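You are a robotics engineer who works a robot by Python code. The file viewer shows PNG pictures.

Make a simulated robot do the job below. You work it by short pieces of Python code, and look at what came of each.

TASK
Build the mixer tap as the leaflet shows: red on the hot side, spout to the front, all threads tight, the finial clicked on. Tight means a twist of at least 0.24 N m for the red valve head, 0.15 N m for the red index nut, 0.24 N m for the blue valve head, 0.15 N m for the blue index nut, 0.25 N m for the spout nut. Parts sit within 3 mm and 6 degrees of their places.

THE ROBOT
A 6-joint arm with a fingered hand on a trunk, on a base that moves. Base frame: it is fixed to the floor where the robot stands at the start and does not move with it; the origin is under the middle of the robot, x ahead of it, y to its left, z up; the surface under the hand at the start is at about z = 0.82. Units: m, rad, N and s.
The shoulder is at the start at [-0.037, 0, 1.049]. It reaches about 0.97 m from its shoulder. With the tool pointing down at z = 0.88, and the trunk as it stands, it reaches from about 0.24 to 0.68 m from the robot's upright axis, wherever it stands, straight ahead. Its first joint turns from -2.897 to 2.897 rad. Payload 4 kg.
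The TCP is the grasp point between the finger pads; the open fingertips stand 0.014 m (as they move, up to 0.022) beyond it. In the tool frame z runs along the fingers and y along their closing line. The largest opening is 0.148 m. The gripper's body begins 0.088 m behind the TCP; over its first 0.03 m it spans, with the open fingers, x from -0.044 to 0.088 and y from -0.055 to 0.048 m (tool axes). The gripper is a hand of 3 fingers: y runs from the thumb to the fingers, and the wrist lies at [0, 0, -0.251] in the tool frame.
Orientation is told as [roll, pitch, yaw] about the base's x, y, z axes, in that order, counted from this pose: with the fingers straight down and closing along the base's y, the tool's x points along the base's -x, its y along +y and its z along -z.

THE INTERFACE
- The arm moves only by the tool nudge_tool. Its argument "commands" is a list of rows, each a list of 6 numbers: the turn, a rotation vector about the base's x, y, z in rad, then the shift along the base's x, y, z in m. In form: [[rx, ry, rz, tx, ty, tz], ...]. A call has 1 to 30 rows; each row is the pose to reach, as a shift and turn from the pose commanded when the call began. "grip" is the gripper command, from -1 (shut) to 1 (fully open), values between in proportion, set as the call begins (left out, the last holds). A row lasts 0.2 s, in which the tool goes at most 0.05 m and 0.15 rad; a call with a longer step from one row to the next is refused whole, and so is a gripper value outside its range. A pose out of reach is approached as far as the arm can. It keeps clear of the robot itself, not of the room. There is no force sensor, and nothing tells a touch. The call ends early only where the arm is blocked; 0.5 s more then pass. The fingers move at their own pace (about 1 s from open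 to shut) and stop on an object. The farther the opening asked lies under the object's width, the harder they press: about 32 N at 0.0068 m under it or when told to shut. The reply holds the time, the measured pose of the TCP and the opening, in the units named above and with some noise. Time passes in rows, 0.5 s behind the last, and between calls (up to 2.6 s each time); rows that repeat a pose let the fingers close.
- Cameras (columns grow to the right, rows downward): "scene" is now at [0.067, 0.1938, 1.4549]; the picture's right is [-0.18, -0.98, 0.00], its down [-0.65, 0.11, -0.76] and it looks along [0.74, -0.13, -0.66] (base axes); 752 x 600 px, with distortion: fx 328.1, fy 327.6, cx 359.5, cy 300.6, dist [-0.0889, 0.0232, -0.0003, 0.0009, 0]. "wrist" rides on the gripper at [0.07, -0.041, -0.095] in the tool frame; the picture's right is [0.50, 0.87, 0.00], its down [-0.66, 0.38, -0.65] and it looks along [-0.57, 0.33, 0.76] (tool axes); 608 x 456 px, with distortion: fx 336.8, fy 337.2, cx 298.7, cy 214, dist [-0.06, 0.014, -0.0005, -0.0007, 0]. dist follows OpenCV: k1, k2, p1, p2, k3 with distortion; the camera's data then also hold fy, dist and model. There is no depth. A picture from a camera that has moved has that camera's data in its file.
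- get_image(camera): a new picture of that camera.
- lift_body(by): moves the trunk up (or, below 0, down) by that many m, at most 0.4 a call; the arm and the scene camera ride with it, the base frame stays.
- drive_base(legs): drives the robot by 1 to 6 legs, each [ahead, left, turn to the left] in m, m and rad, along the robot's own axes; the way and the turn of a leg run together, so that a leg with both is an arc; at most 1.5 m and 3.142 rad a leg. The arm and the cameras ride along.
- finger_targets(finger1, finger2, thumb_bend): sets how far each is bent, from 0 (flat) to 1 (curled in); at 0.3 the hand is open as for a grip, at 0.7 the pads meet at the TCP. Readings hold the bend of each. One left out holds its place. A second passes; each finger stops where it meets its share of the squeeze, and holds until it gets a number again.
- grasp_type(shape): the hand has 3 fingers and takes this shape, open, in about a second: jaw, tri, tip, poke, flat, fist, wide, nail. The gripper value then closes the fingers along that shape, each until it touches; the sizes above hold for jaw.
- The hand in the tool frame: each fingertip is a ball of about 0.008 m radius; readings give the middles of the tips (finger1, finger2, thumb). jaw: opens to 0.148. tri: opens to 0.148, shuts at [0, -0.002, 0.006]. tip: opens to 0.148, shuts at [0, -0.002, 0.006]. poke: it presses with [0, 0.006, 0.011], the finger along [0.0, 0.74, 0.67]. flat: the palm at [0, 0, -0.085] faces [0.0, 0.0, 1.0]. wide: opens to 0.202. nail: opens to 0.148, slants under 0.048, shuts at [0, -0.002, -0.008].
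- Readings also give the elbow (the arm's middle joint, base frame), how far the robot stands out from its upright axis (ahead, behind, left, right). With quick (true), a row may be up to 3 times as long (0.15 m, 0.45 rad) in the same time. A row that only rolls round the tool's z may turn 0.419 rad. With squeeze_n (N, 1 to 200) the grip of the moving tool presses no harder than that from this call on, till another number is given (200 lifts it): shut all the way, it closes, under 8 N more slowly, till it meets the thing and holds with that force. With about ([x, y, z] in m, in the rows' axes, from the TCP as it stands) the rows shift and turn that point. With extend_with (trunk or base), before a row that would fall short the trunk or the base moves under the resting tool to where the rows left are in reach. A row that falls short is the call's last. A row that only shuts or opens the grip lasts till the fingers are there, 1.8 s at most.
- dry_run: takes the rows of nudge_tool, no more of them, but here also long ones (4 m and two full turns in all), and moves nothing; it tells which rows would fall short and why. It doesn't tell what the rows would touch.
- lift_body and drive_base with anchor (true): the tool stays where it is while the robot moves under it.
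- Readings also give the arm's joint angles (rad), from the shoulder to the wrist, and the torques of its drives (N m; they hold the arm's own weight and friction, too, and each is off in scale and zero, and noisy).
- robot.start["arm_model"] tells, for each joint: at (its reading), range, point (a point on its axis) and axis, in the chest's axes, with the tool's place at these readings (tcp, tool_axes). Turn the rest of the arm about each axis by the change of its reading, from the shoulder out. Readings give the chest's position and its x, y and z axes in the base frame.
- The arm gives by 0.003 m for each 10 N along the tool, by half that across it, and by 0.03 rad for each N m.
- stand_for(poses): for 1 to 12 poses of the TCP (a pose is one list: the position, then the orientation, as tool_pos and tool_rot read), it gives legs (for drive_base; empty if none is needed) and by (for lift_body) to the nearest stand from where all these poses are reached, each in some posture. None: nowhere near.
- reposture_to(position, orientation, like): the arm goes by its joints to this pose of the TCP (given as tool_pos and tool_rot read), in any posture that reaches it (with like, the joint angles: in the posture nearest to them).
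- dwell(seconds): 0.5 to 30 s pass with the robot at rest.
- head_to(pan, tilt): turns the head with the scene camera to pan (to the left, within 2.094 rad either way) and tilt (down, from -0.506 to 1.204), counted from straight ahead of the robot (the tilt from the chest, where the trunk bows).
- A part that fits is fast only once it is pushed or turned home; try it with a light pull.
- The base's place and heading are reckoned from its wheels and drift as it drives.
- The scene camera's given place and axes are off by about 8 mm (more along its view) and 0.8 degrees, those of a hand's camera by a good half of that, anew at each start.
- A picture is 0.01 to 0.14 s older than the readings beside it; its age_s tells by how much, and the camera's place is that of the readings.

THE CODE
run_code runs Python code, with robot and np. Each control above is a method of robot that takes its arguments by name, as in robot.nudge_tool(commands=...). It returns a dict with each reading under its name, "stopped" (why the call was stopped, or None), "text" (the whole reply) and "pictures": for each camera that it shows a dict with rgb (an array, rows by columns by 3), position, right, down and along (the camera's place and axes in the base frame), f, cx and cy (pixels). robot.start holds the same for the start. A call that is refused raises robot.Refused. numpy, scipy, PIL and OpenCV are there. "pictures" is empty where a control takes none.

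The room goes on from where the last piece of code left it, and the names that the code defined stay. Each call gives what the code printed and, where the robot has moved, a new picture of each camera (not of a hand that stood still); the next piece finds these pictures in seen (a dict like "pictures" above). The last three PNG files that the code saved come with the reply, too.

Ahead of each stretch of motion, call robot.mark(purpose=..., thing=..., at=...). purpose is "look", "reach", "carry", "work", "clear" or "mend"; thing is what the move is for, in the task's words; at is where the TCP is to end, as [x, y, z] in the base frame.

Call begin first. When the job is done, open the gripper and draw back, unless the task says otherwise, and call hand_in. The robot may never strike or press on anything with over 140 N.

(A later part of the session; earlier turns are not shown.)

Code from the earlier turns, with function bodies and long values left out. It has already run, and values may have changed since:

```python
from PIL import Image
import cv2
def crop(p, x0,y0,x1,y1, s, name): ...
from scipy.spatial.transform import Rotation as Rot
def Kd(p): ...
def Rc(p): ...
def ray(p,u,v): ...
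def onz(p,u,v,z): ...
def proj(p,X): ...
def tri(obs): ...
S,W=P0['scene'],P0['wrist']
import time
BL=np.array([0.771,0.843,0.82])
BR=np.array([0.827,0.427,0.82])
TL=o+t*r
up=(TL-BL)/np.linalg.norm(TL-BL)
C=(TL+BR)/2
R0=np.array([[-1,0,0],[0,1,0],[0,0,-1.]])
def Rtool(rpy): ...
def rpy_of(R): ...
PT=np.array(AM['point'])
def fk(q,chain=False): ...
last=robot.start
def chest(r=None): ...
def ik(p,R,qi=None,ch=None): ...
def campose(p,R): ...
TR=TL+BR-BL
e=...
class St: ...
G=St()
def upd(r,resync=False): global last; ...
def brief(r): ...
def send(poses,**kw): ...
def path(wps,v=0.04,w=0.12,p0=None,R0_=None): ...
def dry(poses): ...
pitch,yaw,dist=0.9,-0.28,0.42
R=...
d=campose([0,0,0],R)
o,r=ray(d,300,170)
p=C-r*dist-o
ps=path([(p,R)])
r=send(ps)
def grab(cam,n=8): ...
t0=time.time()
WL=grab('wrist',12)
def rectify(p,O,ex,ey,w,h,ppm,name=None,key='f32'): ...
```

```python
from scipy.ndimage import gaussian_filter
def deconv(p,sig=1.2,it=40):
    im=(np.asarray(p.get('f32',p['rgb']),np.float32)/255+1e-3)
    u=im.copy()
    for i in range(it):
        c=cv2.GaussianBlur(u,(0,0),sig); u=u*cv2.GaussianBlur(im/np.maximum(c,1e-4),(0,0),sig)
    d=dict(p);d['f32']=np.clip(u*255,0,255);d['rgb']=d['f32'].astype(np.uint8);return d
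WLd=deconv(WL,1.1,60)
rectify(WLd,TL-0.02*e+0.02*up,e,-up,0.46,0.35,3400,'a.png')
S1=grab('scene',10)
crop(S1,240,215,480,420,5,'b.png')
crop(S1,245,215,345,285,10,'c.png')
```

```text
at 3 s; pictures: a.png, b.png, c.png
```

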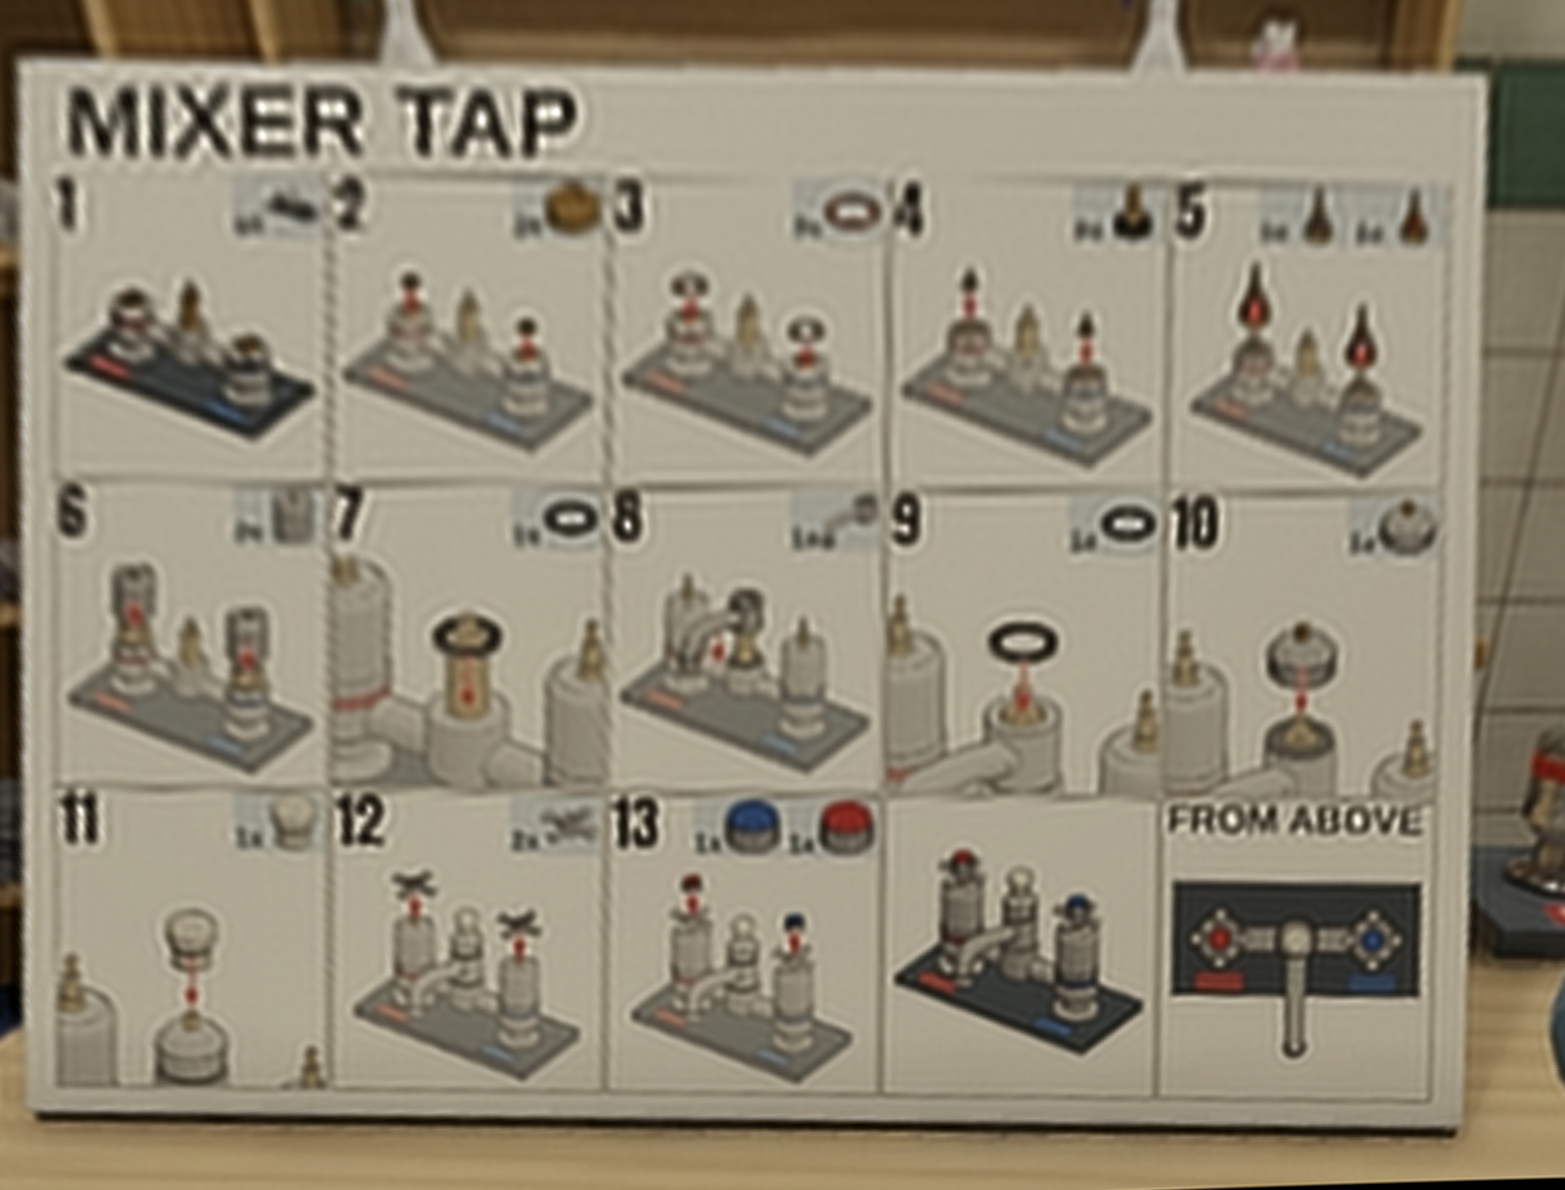

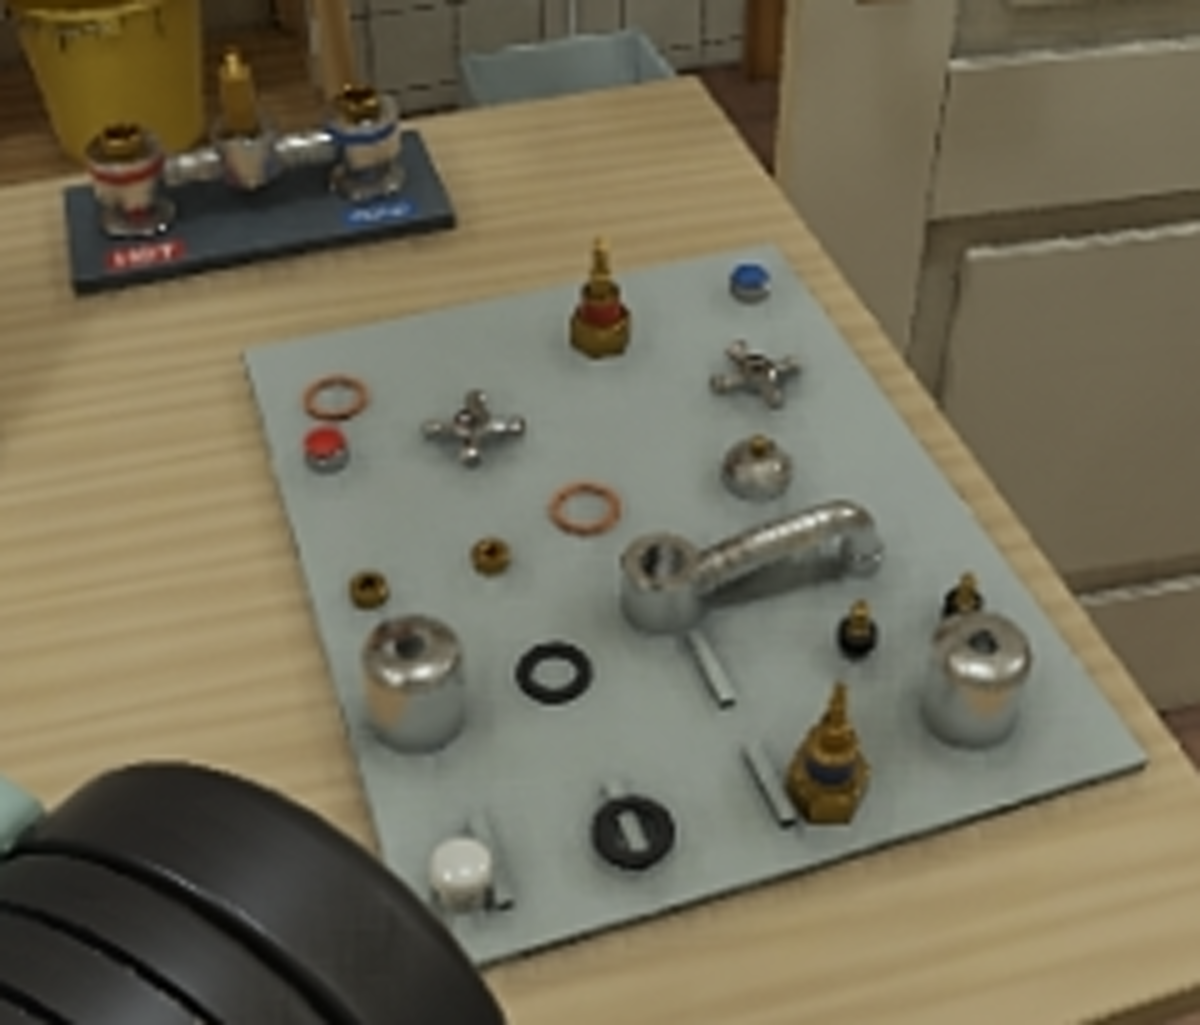

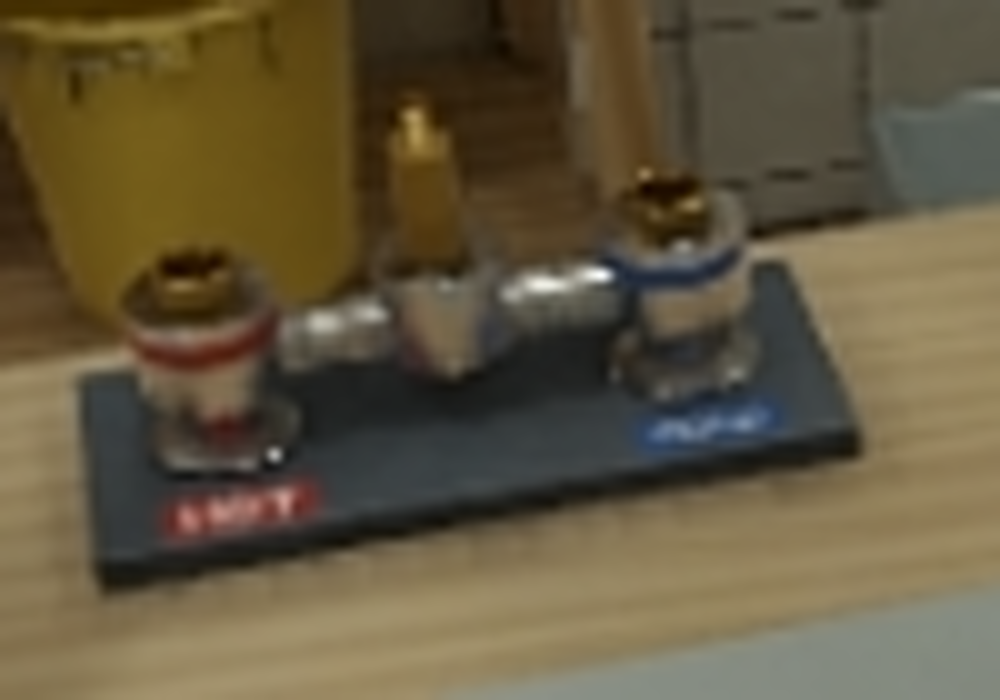

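```python
print(last['text'])
def b2(u,v): return 240+(u+0.5)/5-0.5,215+(v+0.5)/5-0.5
for n,(u,v,z) in dict(tabFR=(695,78,.82),tabFarL=(0,185,.82),plNL=(76,293,.82),plNR=(455,226,.82),plFL=(66,188,.832),plFR=(420,130,.832),hotfoot=(137,215,.835),coldfoot=(368,178,.835),matFR=(770,245,.823),matFL=(243,352,.823),matNR=(1144,765,.823)).items():
    print(n,onz(S1,*b2(u,v),z))
for n,(u,v) in dict(door1=(467,357),door2=(545,340),bin=(335,228),wall=(320,228),shelfL=(0,312),shelf2=(60,308)).items():
    print(n,onz(S1,u,v,0.0))
D1=onz(S1,467,357,0.0);D2=onz(S1,545,340,0.0);dd=(D1-D2);dd/=np.linalg.norm(dd);nn=np.array([dd[1],-dd[0],0])
for u,v in [(400,200),(405,100),(415,185),(460,181)]:
    o,r=ray(S1,u,v);print(o+r*((D1-o)@nn)/(r@nn))
def dry1(p,R): return robot.dry_run(commands=[list(map(float,np.r_[Rot.from_matrix(R@G.R.T).as_rotvec(),np.array(p)-G.p]))])['text'].split('\n')[0]
for z in [0.85,0.95,1.02]:
  for x in [0.68,0.72,0.76,0.8,0.85,0.9]:
    print(x,z,dry1([x,0,z],R0))
```

```text
clock: 2.7
tool_pos: [0.5912, 0.5725, 0.9904]
tool_rot: [0.559, -0.743, -0.509]
width: 0.148
shape: jaw
bend: [0.3, 0.3, 0.3]
fingertips: [[0.0713, 0.041, 0.0058], [-0.0717, 0.0417, 0.0052], [0.0004, -0.082, 0.0062]]
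joint angles: [-0.904, 0.925, 0.0, 0.813, -1.0, 0.73, 0.143]
joint torques: [-3.56, -27.4, 0.24, -7.67, -0.48, -0.38, -0.06]
elbow: [0.195, 0.2513, 1.2051]
joints allow a turn about the tool's z of: [2.793, -3.142]
trunk travel left (down, up): [-0.2, 0.117]
robot x, y, heading: [-0.0015, 0.0003, -0.002]
stands out: [0.658, 0.309, 0.649, 0.26]
chest position: [-0.0671, -0.0004, 1.0535]
chest axes: [[0.9839, 0.0, -0.1788], [0.0, 1.0, 0.0002], [0.1788, -0.0002, 0.9839]]
head pan, tilt: [-0.176, 0.714]
tabFR [ 1.1931 -0.0831  0.82  ]
tabFarL [1.1322 0.4468 0.82  ]
plNL [0.985  0.3821 0.82  ]
plNR [1.0179 0.1261 0.82  ]
plFL [1.0988 0.3943 0.832 ]
plFR [1.1311 0.1391 0.832 ]
hotfoot [1.049  0.3419 0.835 ]
coldfoot [1.0668 0.1816 0.835 ]
matFR [ 0.9529 -0.0812  0.823 ]
matFL [0.8971 0.2725 0.823 ]
matNR [ 0.4962 -0.1483  0.823 ]
door1 [ 1.1275 -0.617   0.    ]
door2 [ 1.1596 -1.1472  0.    ]
bin [ 2.7586 -0.057   0.    ]
wall [2.7839 0.0784 0.    ]
shelfL [2.0424 2.4242 0.    ]
shelf2 [2.0102 1.9939 0.    ]
[ 1.0981 -0.1311  0.9841]
[ 1.0976 -0.1225  1.2931]
[ 1.1011 -0.1807  1.0332]
[ 1.1112 -0.3482  1.0345]
0.68 0.85 every row is in reach
0.72 0.85 would fall short: row 1 (row 1: the arm is stretched; short by 0.065 m and 0.105 rad; no clear posture reaches the last pose from here; it does with the base 0.1 m ahead and 0.0 to the left; it does with the tool turned by [0.367, -0.367, 0.0] rad about the base axes; with extend_with the robot looks for a place from which the rows are in reach)
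0.76 0.85 would fall short: row 1 (row 1: the arm is stretched; short by 0.136 m and 0.209 rad; no clear posture reaches the last pose from here; it does with the base 0.2 m ahead and 0.0 to the left; it does with the tool turned by [0.0, -0.524, 0.0] rad about the base axes; with extend_with the robot looks for a place from which the rows are in reach)
0.8 0.85 would fall short: row 1 (row 1: the arm is stretched; short by 0.2 m and 0.314 rad; no clear posture reaches the last pose from here; it does with the base 0.2 m ahead and 0.0 to the left; with extend_with the robot looks for a place from which the rows are in reach)
0.85 0.85 would fall short: row 1 (row 1: the arm is stretched; short by 0.276 m and 0.401 rad; no clear posture reaches the last pose from here; it does with the base 0.3 m ahead and 0.0 to the left; with extend_with the robot looks for a place from which the rows are in reach)
0.9 0.85 would fall short: row 1 (row 1: the arm is stretched; short by 0.349 m and 0.489 rad; no clear posture reaches the last pose from here; it does with the base 0.3 m ahead and 0.0 to the left; with extend_with the robot looks for a place from which the rows are in reach)
0.68 0.95 would fall short: row 1 (row 1: the arm is stretched; short by 0.015 m and 0.017 rad; the last pose is in reach with the trunk moved by 0.05 m; with extend_with the robot looks for a place from which the rows are in reach)
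0.72 0.95 would fall short: row 1 (row 1: the arm is stretched; short by 0.09 m and 0.14 rad; no clear posture reaches the last pose from here; it does with the base 0.1 m ahead and 0.0 to the left; it does with the tool turned by [0.0, -0.524, 0.0] rad about the base axes; with extend_with the robot looks for a place from which the rows are in reach)
0.76 0.95 would fall short: row 1 (row 1: the arm is stretched; short by 0.156 m and 0.244 rad; no clear posture reaches the last pose from here; it does with the base 0.2 m ahead and 0.0 to the left; with extend_with the robot looks for a place from which the rows are in reach)
0.8 0.95 would fall short: row 1 (row 1: the arm is stretched; short by 0.22 m and 0.349 rad; no clear posture reaches the last pose from here; it does with the base 0.2 m ahead and 0.0 to the left; with extend_with the robot looks for a place from which the rows are in reach)
0.85 0.95 would fall short: row 1 (row 1: the arm is stretched; short by 0.289 m and 0.436 rad; no clear posture reaches the last pose from here; it does with the base 0.3 m ahead and 0.0 to the left; with extend_with the robot looks for a place from which the rows are in reach)
0.9 0.95 would fall short: row 1 (row 1: the arm is stretched; short by 0.361 m and 0.524 rad; no clear posture reaches the last pose from here; it does with the base 0.3 m ahead and 0.0 to the left; with extend_with the robot looks for a place from which the rows are in reach)
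0.68 1.02 would fall short: row 1 (row 1: the arm is stretched; short by 0.051 m and 0.07 rad; the last pose is in reach with the trunk moved by 0.1 m; with extend_with the robot looks for a place from which the rows are in reach)
0.72 1.02 would fall short: row 1 (row 1: the arm is stretched; short by 0.119 m and 0.192 rad; no clear posture reaches the last pose from here; it does with the base 0.2 m ahead and 0.0 to the left; it does with the tool turned by [0.0, -0.524, 0.0] rad about the base axes; with extend_with the robot looks for a place from which the rows are in reach)
0.76 1.02 would fall short: row 1 (row 1: the arm is stretched; short by 0.184 m and 0.279 rad; no clear posture reaches the last pose from here; it does with the base 0.2 m ahead and 0.0 to the left; with extend_with the robot looks for a place from which the rows are in reach)
0.8 1.02 would fall short: row 1 (row 1: the arm is stretched; short by 0.245 m and 0.384 rad; no clear posture reaches the last pose from here; it does with the base 0.3 m ahead and 0.0 to the left; with extend_with the robot looks for a place from which the rows are in reach)
0.85 1.02 would fall short: row 1 (row 1: the arm is stretched; short by 0.315 m and 0.471 rad; no clear posture reaches the last pose from here; it does with the base 0.3 m ahead and 0.0 to the left; with extend_with the robot looks for a place from which the rows are in reach)
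0.9 1.02 would fall short: row 1 (row 1: the arm is stretched; short by 0.378 m and 0.541 rad; no clear posture reaches the last pose from here; it does with the base 0.45 m ahead and 0.0 to the left; with extend_with the robot looks for a place from which the rows are in reach)
at 3 s; pictures: scene, wrist
```

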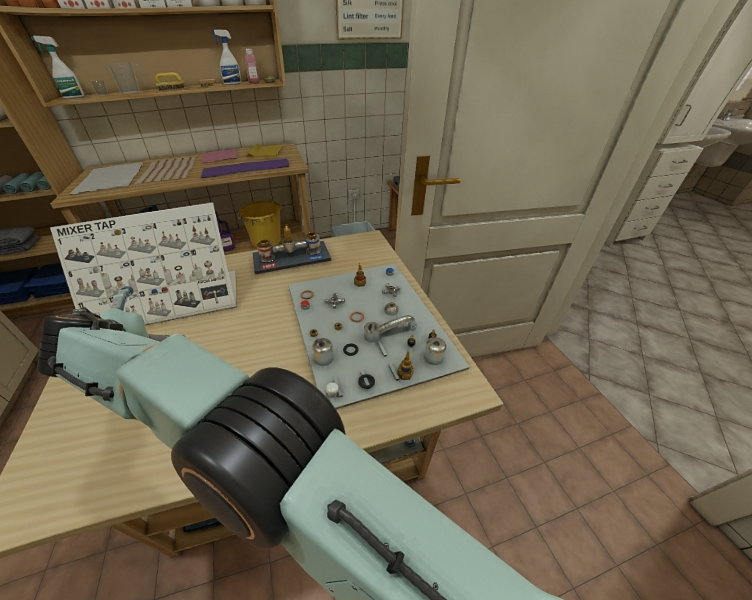

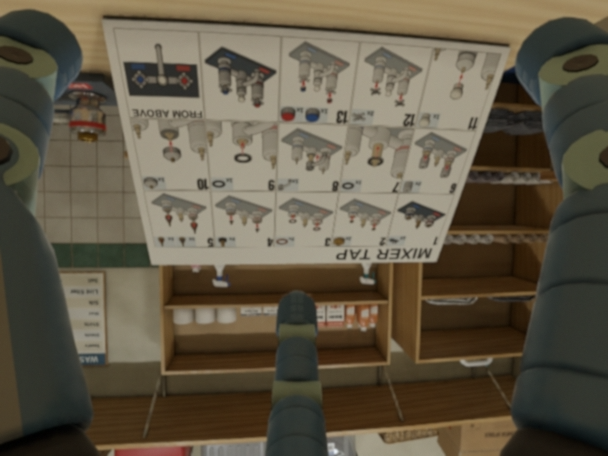

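```python
robot.mark(purpose='look',thing='room round the table',at=list(map(float,G.p)))
r=robot.head_to(pan=0.6,tilt=0.6);upd(r);SA=grab('scene',2);Image.fromarray(SA['rgb']).save('a.png')
r=robot.head_to(pan=-0.7,tilt=1.15);upd(r);SB=grab('scene',2)
print(SA['position'],SB['position'])
```

```text
[0.0561 0.2648 1.4655] [0.025  0.1689 1.4202]
at 6 s; pictures: scene, wrist, a.png
```

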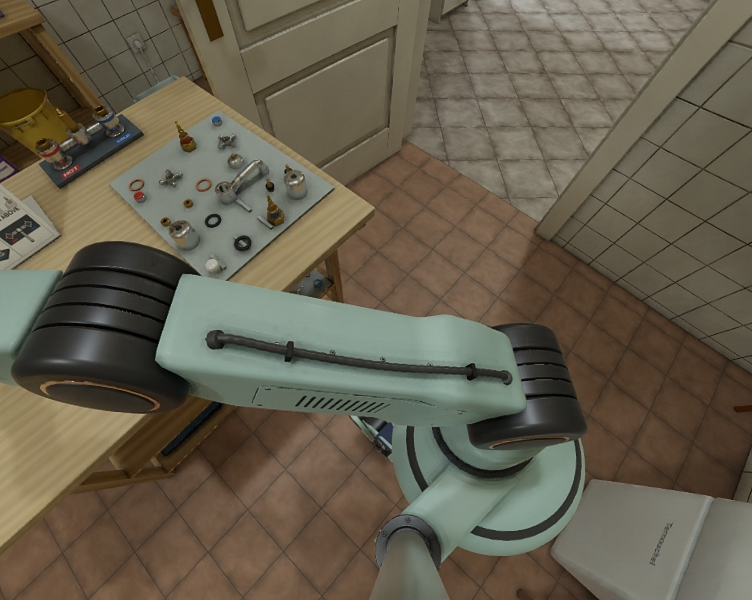

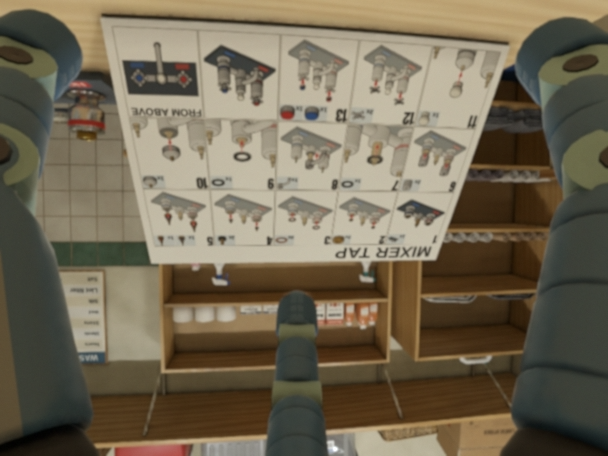

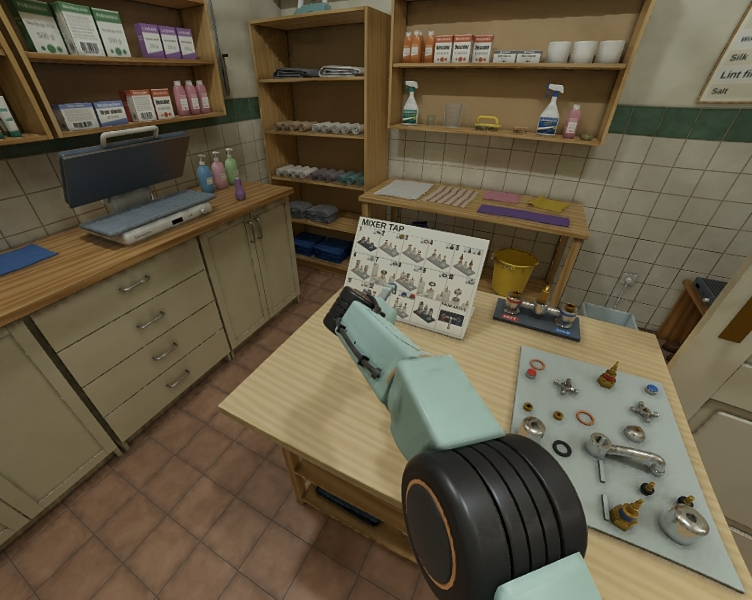

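```python
print('NL',onz(SA,219,405,.82),'NR',onz(SB,375,208,.82),'FR',onz(SB,185,76,.82),onz(SA,657,335,.82))
print('legL',onz(SA,302,506,0),onz(S,172,556,0),'legR',onz(S,420,478,0))
print('cab',onz(SA,122,452,0),onz(SA,232,360,0),onz(SA,298,302,0),'bench',onz(SA,556,300,0))
print('door hinge',onz(SB,403,146,0),'wall',onz(SB,537,236,0),onz(SB,750,372,0),'doorbot',onz(SB,345,185,0))
crop(S,90,390,510,600,3,'a.png');crop(SB,270,180,460,480,3,'b.png')
```

```text
NL [0.2709 0.8238 0.82  ] NR [ 0.3867 -0.1818  0.82  ] FR [ 1.1799 -0.0813  0.82  ] [ 1.2057 -0.0938  0.82  ]
legL [0.4183 0.807  0.    ] [0.4173 0.8376 0.    ] legR [ 0.5419 -0.1507  0.    ]
cab [0.0775 1.6889 0.    ] [0.8107 1.7605 0.    ] [1.5254 1.859  0.    ] bench [2.7265 0.1561 0.    ]
door hinge [ 1.1378 -1.116   0.    ] wall [ 0.1892 -1.2104  0.    ] [-0.9417 -1.3968  0.    ] doorbot [ 1.1167 -0.6404  0.    ]
at 6 s; pictures: a.png, b.png
```

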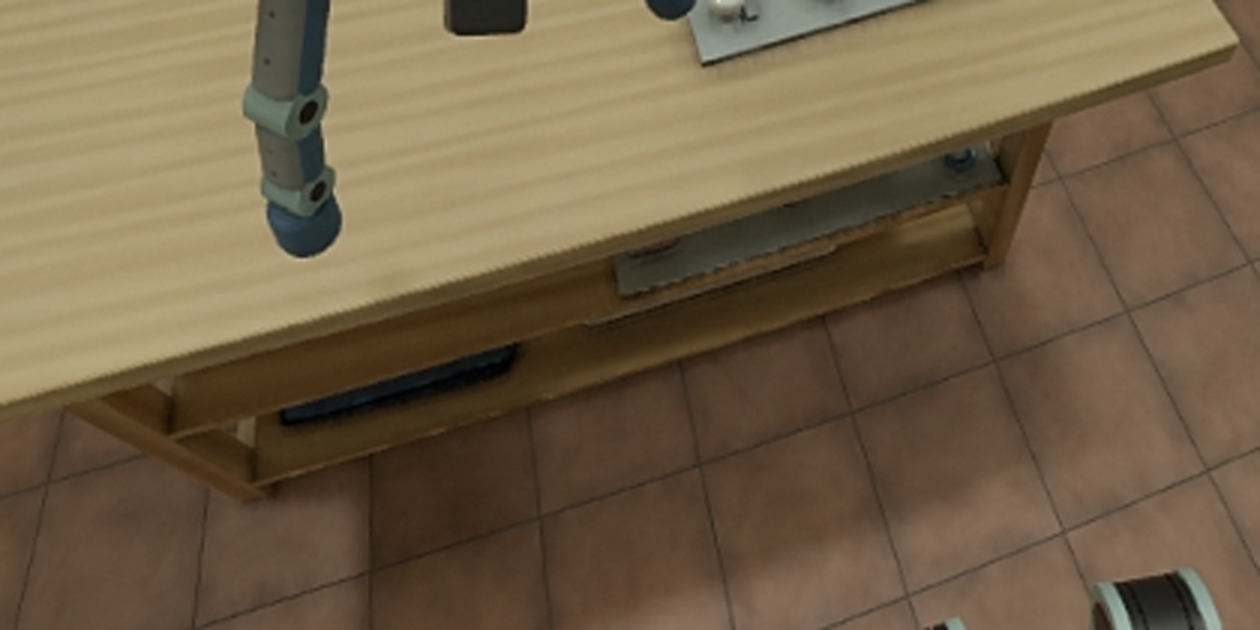

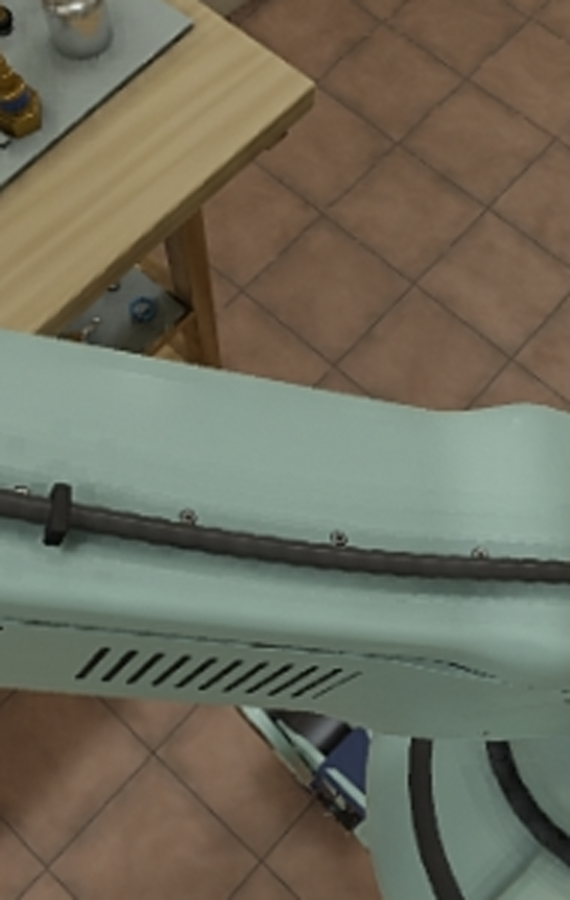

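```python
def Rz(a): return Rot.from_rotvec([0,0,a]).as_matrix()
def Rdown(yaw): return Rz(yaw)@R0
pt=np.array([0.40,0.0,1.0])
robot.mark(purpose='reach',thing='valve seat (stand at the side of the table)',at=[0.78,0.07,1.1])
ps=path([(np.array([0.42,0.25,1.02]),Rdown(-0.3)),(pt,Rdown(-0.52))]);print(dry(ps))
r=send(ps);print(brief(r))
r=robot.lift_body(by=0.117);upd(r,True);print(r['text'])
cp,cR=chest();print('shoulder',cp+cR@PT[1])
```

```text
every row is in reach
fingertips at the last pose, as now bent (base frame): [[0.358, 0.071, 0.993], [0.481, 0.0, 0.993], [0.358, -0.071, 0.993]]
p [0.3995 0.0006 1.0002] rpy [ 0.004  0.002 -0.52 ] w 0.1480 q [ 0.    0.05  0.    1.9   0.01  1.   -1.06] stop None t 10.0
clock: 12.0
tool_pos: [0.3973, -0.0001, 1.1148]
tool_rot: [-0.003, -0.001, -0.52]
width: 0.148
shape: jaw
bend: [0.3, 0.3, 0.3]
fingertips: [[0.0713, 0.041, 0.0058], [-0.0717, 0.0417, 0.0052], [0.0004, -0.082, 0.0062]]
joint angles: [-0.002, 0.099, 0.0, 2.014, -0.003, 0.963, -1.047]
joint torques: [0.16, -11.69, 0.25, -6.51, -0.02, -0.05, -0.04]
elbow: [0.0929, -0.0034, 1.5309]
trunk travel left (down, up): [-0.317, 0.0]
robot x, y, heading: [-0.0015, 0.0003, -0.002]
stands out: [0.488, 0.26, 0.343, 0.26]
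chest position: [-0.0372, 0.0008, 1.1711]
chest axes: [[0.9978, 0.0, -0.0661], [0.0, 1.0, -0.0001], [0.0661, 0.0001, 0.9978]]
head pan, tilt: [-0.7, 1.152]
shoulder [-0.0073  0.0008  1.1691]
at 12 s; pictures: scene, wrist
```

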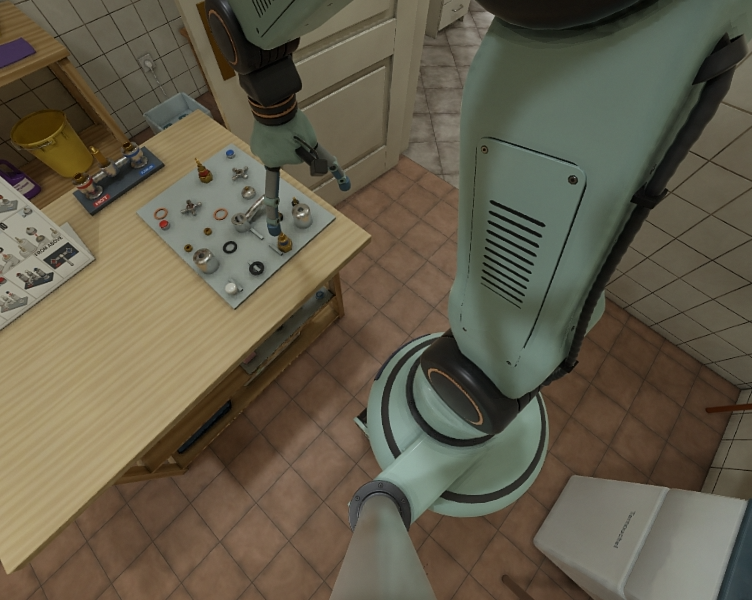

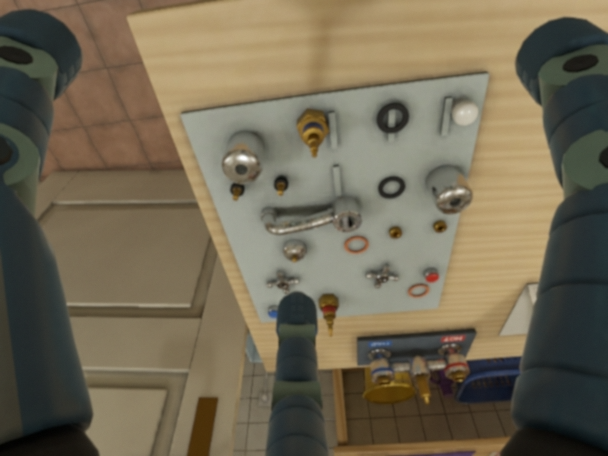

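```python
S2=grab('scene',4);W2=grab('wrist',8)
def overlay(p,curves,box=None,s=3,name='a.png',pts=None,gain=1.0):
    im=p['rgb'];h,w=im.shape[:2];x0,y0,x1,y1=box or (0,0,w,h)
    x0,y0,x1,y1=int(max(0,x0)),int(max(0,y0)),int(min(w,x1)),int(min(h,y1))
    src=np.asarray(p.get('f32',im),np.float32)[y0:y1,x0:x1]
    if gain!=1.0: src=255*(np.clip(src,0,255)/255)**(1/gain)
    c=np.clip(cv2.resize(src,None,fx=s,fy=s,interpolation=cv2.INTER_CUBIC),0,255).astype(np.uint8).copy()
    cols=[(255,0,0),(0,255,0),(0,128,255),(255,255,0),(255,0,255),(0,255,255)]
    for i,X in enumerate(curves):
        uv=(proj(p,X)-[x0,y0]+0.5)*s-0.5
        if len(uv)==1: cv2.drawMarker(c,tuple(int(round(a)) for a in uv[0]),cols[i%6],cv2.MARKER_CROSS,12,1)
        else: cv2.polylines(c,[np.round(uv*16).astype(np.int32)],False,cols[i%6],1,cv2.LINE_AA,4)
    if name: Image.fromarray(c).save(name)
    return c
def circ(c,r,n=72,a0=0):
    a=np.linspace(0,2*np.pi,n+1)+a0;return np.array(c,float)+np.c_[r*np.cos(a),r*np.sin(a),0*a]
overlay(S2,[circ([0,0,0.0],0.26),circ([0,0,0.2],0.26),[[0,0,0]],[[0.26,0,0]]],(280,300,580,600),3,'a.png',gain=1.3)
overlay(SB,[circ([0,0,0.0],0.26),circ([0,0,0.2],0.26),[[0,0,0]],[[0.26,0,0]]],(280,300,580,600),3,'b.png',gain=1.3)
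overlay(S1,[circ([0,0,0.0],0.26),circ([0,0,0.2],0.26),[[0,0,0]],[[0.26,0,0]]],(280,500,580,600),3,None)
overlay(S,[circ([0,0,0.0],0.26),circ([0,0,0.2],0.26),[[0,0,0]],[[0.26,0,0]]],(280,500,580,600),3,'c.png',gain=1.3)
```

```text
at 12 s; pictures: a.png, b.png, c.png
```

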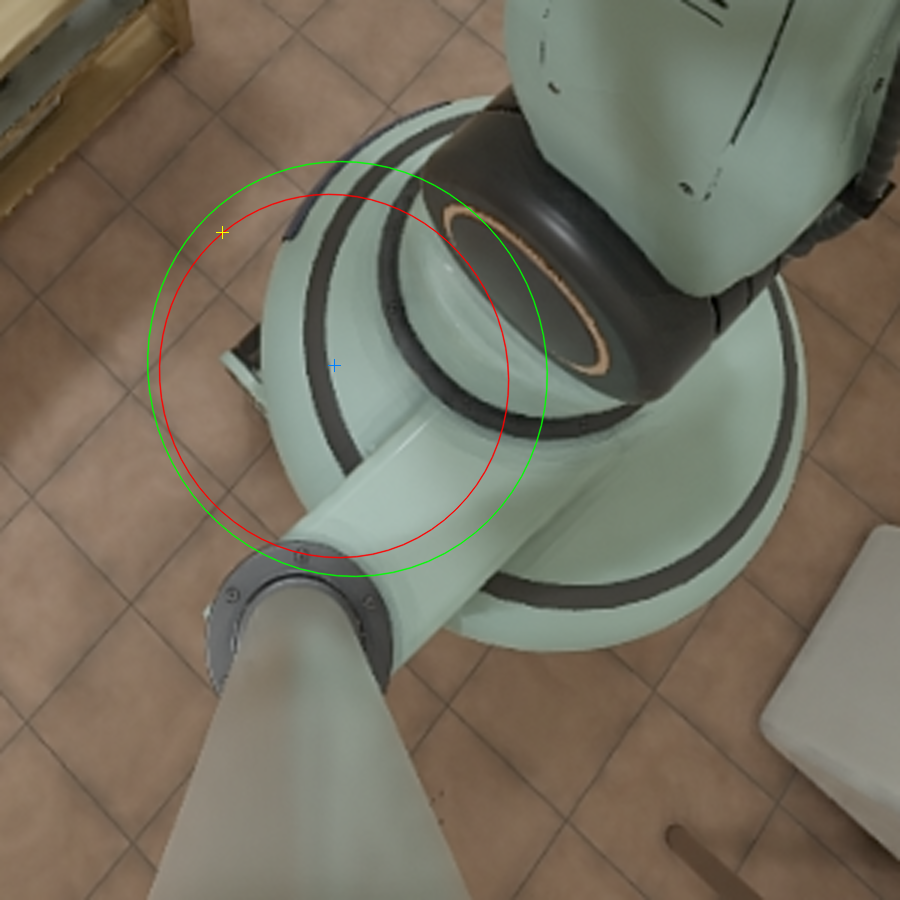

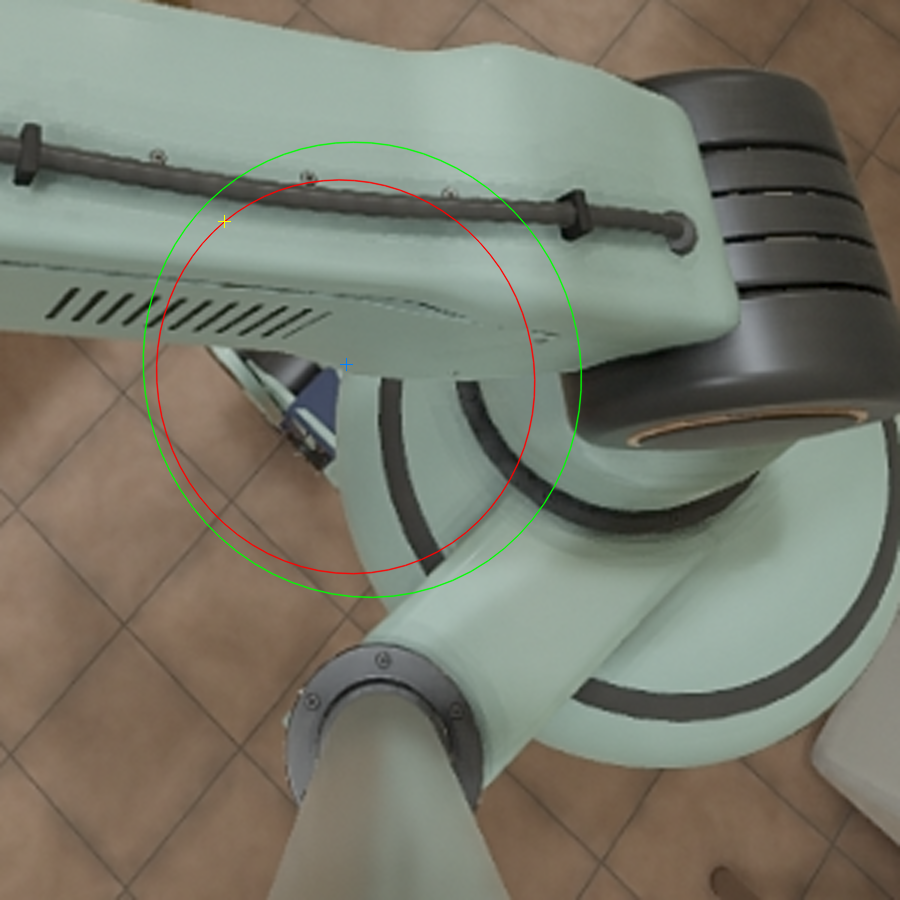

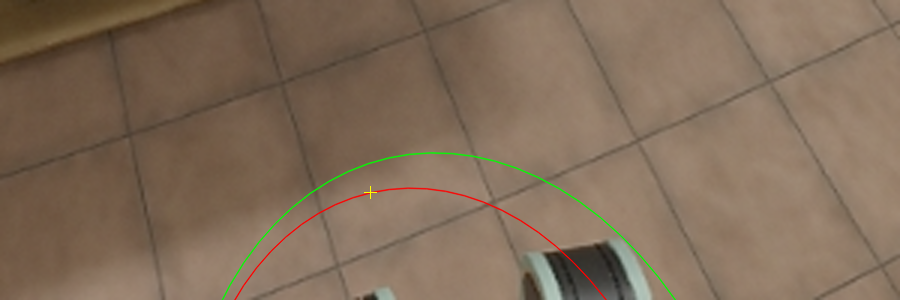

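```python
for z in [0,0.1,0.2,0.3,0.4,0.5,0.6]:
    print(z,onz(S,410,597,z),onz(S,454,586,z),onz(S,490,580,z),'|',onz(SB,349,416,z),onz(SB,386,456,z),'|',onz(S2,354,419,z))
for z in [0.9,0.95,1.0]:
    print(z,[np.round(onz(S2,u,v,z)[:2],3) for u,v in [(367,420),(385,355),(430,333),(548,435),(465,517)]])
for pose in [[[x,y,0.95,0,0,0]] for x,y in [(1.05,0.1),(1.05,0.15),(1.05,0.2),(1.05,0.25),(1.05,0.3),(0.85,0.2),(0.85,0.3),(0.9,0.5),(0.9,0.25),(0.95,0.25)]]:
    r=robot.stand_for(poses=pose); print(pose,r['text'].replace('\n',' '))
```

```text
0 [0.1628 0.0024 0.    ] [ 0.1629 -0.1569  0.    ] [ 0.1536 -0.2883  0.    ] | [0.1375 0.1314 0.    ] [-0.0765  0.117   0.    ] | [0.1144 0.1193 0.    ]
0.1 [0.1562 0.0156 0.1   ] [ 0.1563 -0.1328  0.1   ] [ 0.1477 -0.2551  0.1   ] | [0.1296 0.134  0.1   ] [-0.0694  0.1206  0.1   ] | [0.108  0.1225 0.1   ]
0.2 [0.1496 0.0287 0.2   ] [ 0.1497 -0.1087  0.2   ] [ 0.1417 -0.222   0.2   ] | [0.1216 0.1367 0.2   ] [-0.0622  0.1243  0.2   ] | [0.1015 0.1257 0.2   ]
0.3 [0.143  0.0419 0.3   ] [ 0.1431 -0.0846  0.3   ] [ 0.1358 -0.1889  0.3   ] | [0.1137 0.1393 0.3   ] [-0.0551  0.1279  0.3   ] | [0.095  0.1289 0.3   ]
0.4 [0.1364 0.055  0.4   ] [ 0.1365 -0.0605  0.4   ] [ 0.1298 -0.1557  0.4   ] | [0.1058 0.1419 0.4   ] [-0.0479  0.1316  0.4   ] | [0.0885 0.1322 0.4   ]
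0.5 [0.1299 0.0682 0.5   ] [ 0.1299 -0.0364  0.5   ] [ 0.1238 -0.1226  0.5   ] | [0.0979 0.1446 0.5   ] [-0.0408  0.1353  0.5   ] | [0.082  0.1354 0.5   ]
0.6 [0.1233 0.0813 0.6   ] [ 0.1233 -0.0123  0.6   ] [ 0.1179 -0.0895  0.6   ] | [0.09   0.1472 0.6   ] [-0.0336  0.1389  0.6   ] | [0.0755 0.1386 0.6   ]
0.9 [array([0.039, 0.131]), array([0.11 , 0.023]), array([ 0.085, -0.079]), array([-0.203, -0.107]), array([-0.192,  0.108])]
0.95 [array([0.037, 0.134]), array([0.103, 0.034]), array([ 0.08 , -0.059]), array([-0.186, -0.085]), array([-0.176,  0.113])]
1.0 [array([0.035, 0.137]), array([0.095, 0.046]), array([ 0.074, -0.04 ]), array([-0.169, -0.064]), array([-0.16 ,  0.118])]
[[1.05, 0.1, 0.95, 0, 0, 0]] legs: [[0.825, -0.45, 0.0]] by: 0.0
[[1.05, 0.15, 0.95, 0, 0, 0]] legs: [[0.825, -0.45, 0.0]] by: 0.0
[[1.05, 0.2, 0.95, 0, 0, 0]] legs: [[0.825, -0.45, 0.0], [0.0, 0.0, -0.524]] by: 0.0
[[1.05, 0.25, 0.95, 0, 0, 0]] legs: None by: None
[[1.05, 0.3, 0.95, 0, 0, 0]] legs: None by: None
[[0.85, 0.2, 0.95, 0, 0, 0]] legs: [[0.225, 0.075, 0.0]] by: 0.0
[[0.85, 0.3, 0.95, 0, 0, 0]] legs: [[0.225, 0.075, 0.0]] by: 0.0
[[0.9, 0.5, 0.95, 0, 0, 0]] legs: None by: None
[[0.9, 0.25, 0.95, 0, 0, 0]] legs: None by: None
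[[0.95, 0.25, 0.95, 0, 0, 0]] legs: None by: None
at 12 s; pictures: scene, wrist
```

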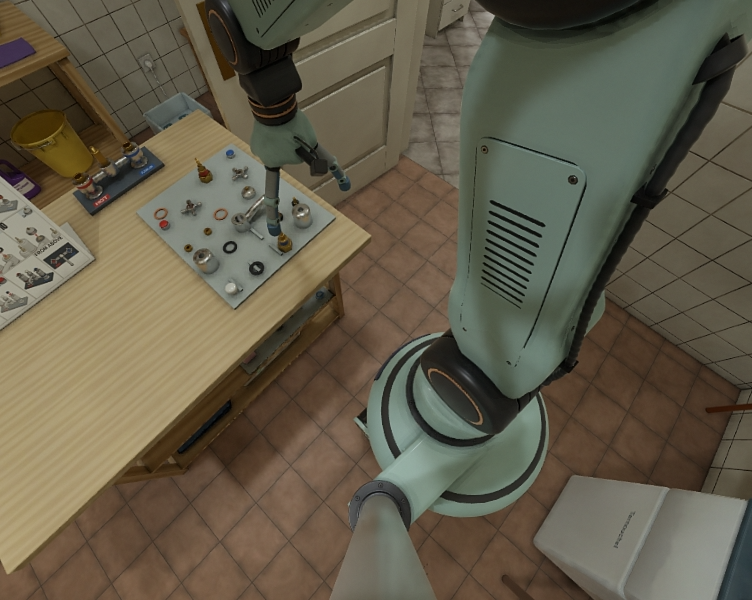

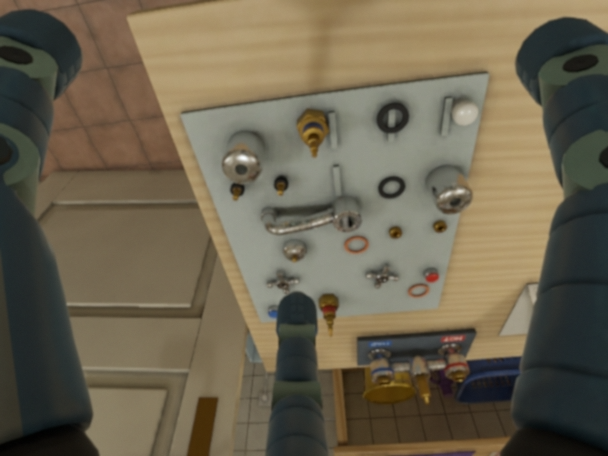

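```python
def base(): return np.array(last['robot x, y, heading'],float)
def leg(a,b):
    d=Rz(-a[2])[:2,:2]@(np.array(b[:2])-a[:2]);th=b[2]-a[2]
    if abs(th)<1e-6: return [float(d[0]),float(d[1]),0.0]
    V=np.array([[np.sin(th),-(1-np.cos(th))],[1-np.cos(th),np.sin(th)]])/th
    x=np.linalg.solve(V,d);return [float(x[0]),float(x[1]),float(th)]
A=base();B1=np.array([0.42,-0.61,1.69]);B2=np.array([0.72,-0.57,1.69])
legs=[leg(A,B1),leg(B1,B2)];print(legs)
t=last['clock']
r=robot.drive_base(legs=legs);upd(r,True);print(r['text'],r['clock']-t)
r=robot.head_to(pan=-0.45,tilt=0.95);upd(r)
```

```text
[[-0.1988941899901526, -0.8142306029284977, 1.692], [0.00403967525478114, -0.30262795810010007, 0.0]]
clock: 22.0
tool_pos: [0.6683, -0.1913, 1.1163]
tool_rot: [-0.002, 0.0, 1.132]
width: 0.148
shape: jaw
bend: [0.3, 0.3, 0.3]
fingertips: [[0.0713, 0.041, 0.0058], [-0.0717, 0.0417, 0.0052], [0.0004, -0.082, 0.0062]]
joint angles: [-0.002, 0.098, 0.0, 2.011, -0.003, 0.965, -1.047]
joint torques: [-0.18, -12.48, 0.12, -6.26, -0.03, -0.06, -0.04]
elbow: [0.689, -0.4946, 1.5311]
trunk travel left (down, up): [-0.317, 0.0]
robot x, y, heading: [0.695, -0.5885, 1.655]
stands out: [0.49, 0.26, 0.341, 0.26]
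chest position: [0.7026, -0.6253, 1.1703]
chest axes: [[-0.0803, 0.9945, -0.0674], [-0.9968, -0.0804, 0.001], [-0.0044, 0.0672, 0.9977]]
head pan, tilt: [-0.7, 1.152]
cut short: leg 1 10.0
at 23 s; pictures: scene, wrist
```

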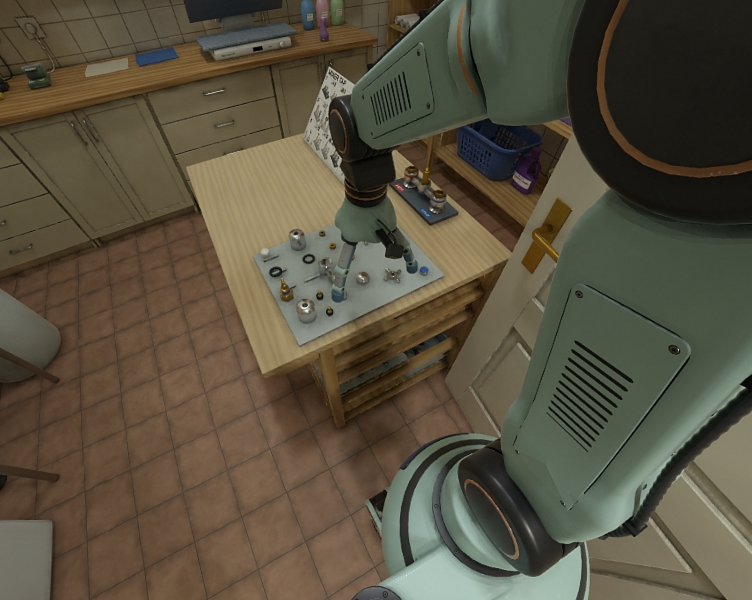

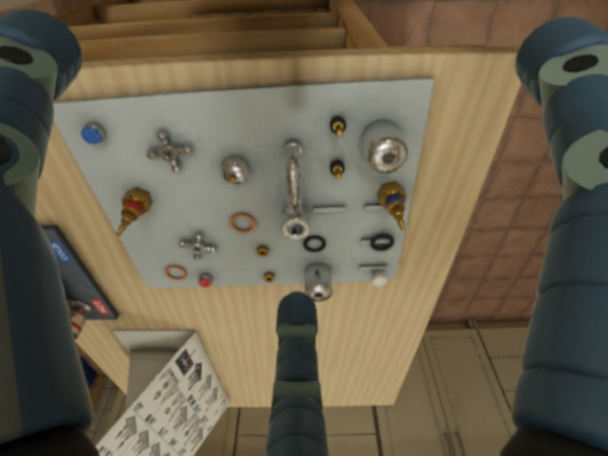

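```python
print(G.log[-1][2]['stopped'], last['text'][-200:])
S3=grab('scene',6);W3=grab('wrist',10)
print('NR',onz(S3,263,373,.82),'FR',onz(S3,512,254,.82),'NL',onz(S3,186,166,.82))
print('leg',onz(S3,340,428,0),'leg2',onz(S3,450,372,0),'door',onz(S3,445,384,0),onz(S3,480,437,0))
crop(S3,230,150,600,480,3,'a.png')
crop(deconv(W3,1.1,25),40,40,460,330,3,'b.png')
```

```text
None nds out: [0.49, 0.26, 0.355, 0.26]
chest position: [0.7016, -0.6254, 1.1704]
chest axes: [[-0.0803, 0.9945, -0.0674], [-0.9968, -0.0805, 0.0], [-0.0055, 0.0672, 0.9977]]
head pan, tilt: [-0.45, 0.949]
NR [ 0.4158 -0.1915  0.82  ] FR [ 1.2193 -0.0808  0.82  ] NL [0.2892 0.819  0.82  ]
leg [ 0.5761 -0.1705  0.    ] leg2 [ 1.1886 -0.1124  0.    ] door [ 1.133  -0.1593  0.    ] [ 1.1574 -0.4458  0.    ]
at 23 s; pictures: a.png, b.png
```

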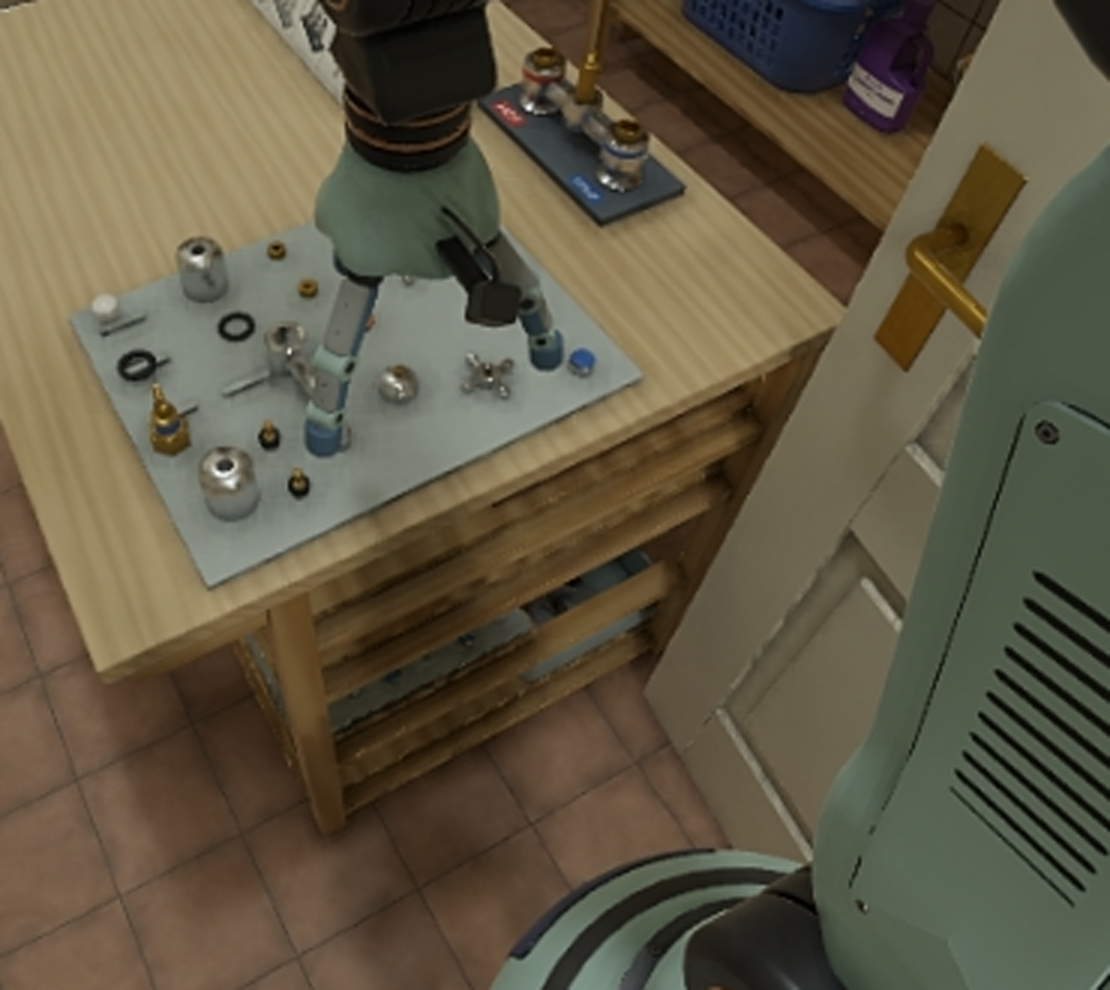

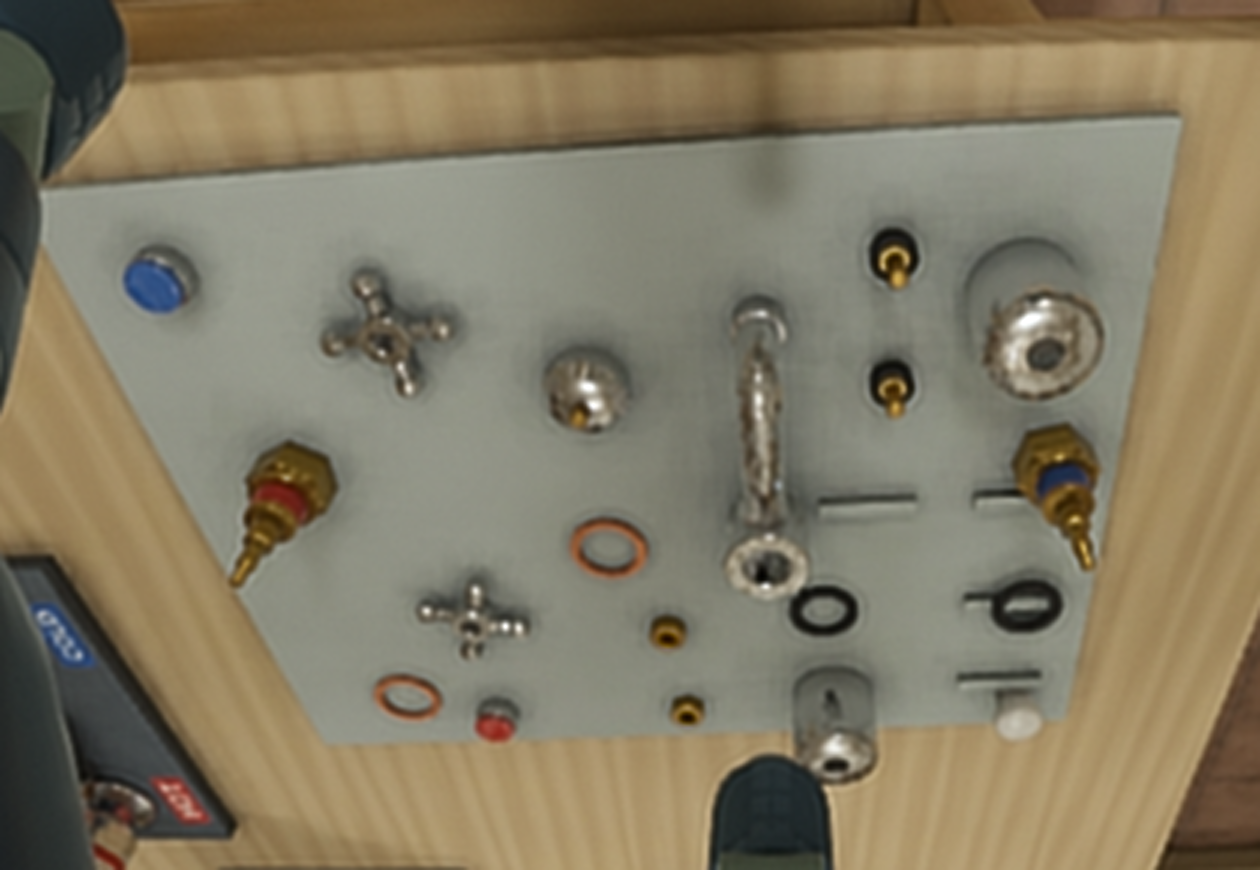

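```python
print('hot',onz(S3,410.3,183.3,0.835),'cold',onz(S3,437,209,0.835))
def go(xyh):
    t=last['clock'];l=leg(base(),np.array(xyh));r=robot.drive_base(legs=[l]);upd(r,True)
    print(np.round(l,3),'dt',round(r['clock']-t,2),r['robot x, y, heading'],r['stopped'],r['text'].split('\n')[-1]);return r
r=robot.dwell(seconds=0.5);upd(r,True)
go([0.765,-0.53,1.67]);go([0.82,-0.457,1.685])
```

```text
hot [1.0724 0.3428 0.835 ] cold [1.0915 0.1777 0.835 ]
[ 0.052 -0.075  0.015] dt 1.9 [0.7677, -0.5285, 1.661] None head pan, tilt: [-0.45, 0.949]
[ 0.066 -0.059  0.024] dt 1.5 [0.8243, -0.4613, 1.687] None head pan, tilt: [-0.45, 0.949]
at 27 s; pictures: scene, wrist
```

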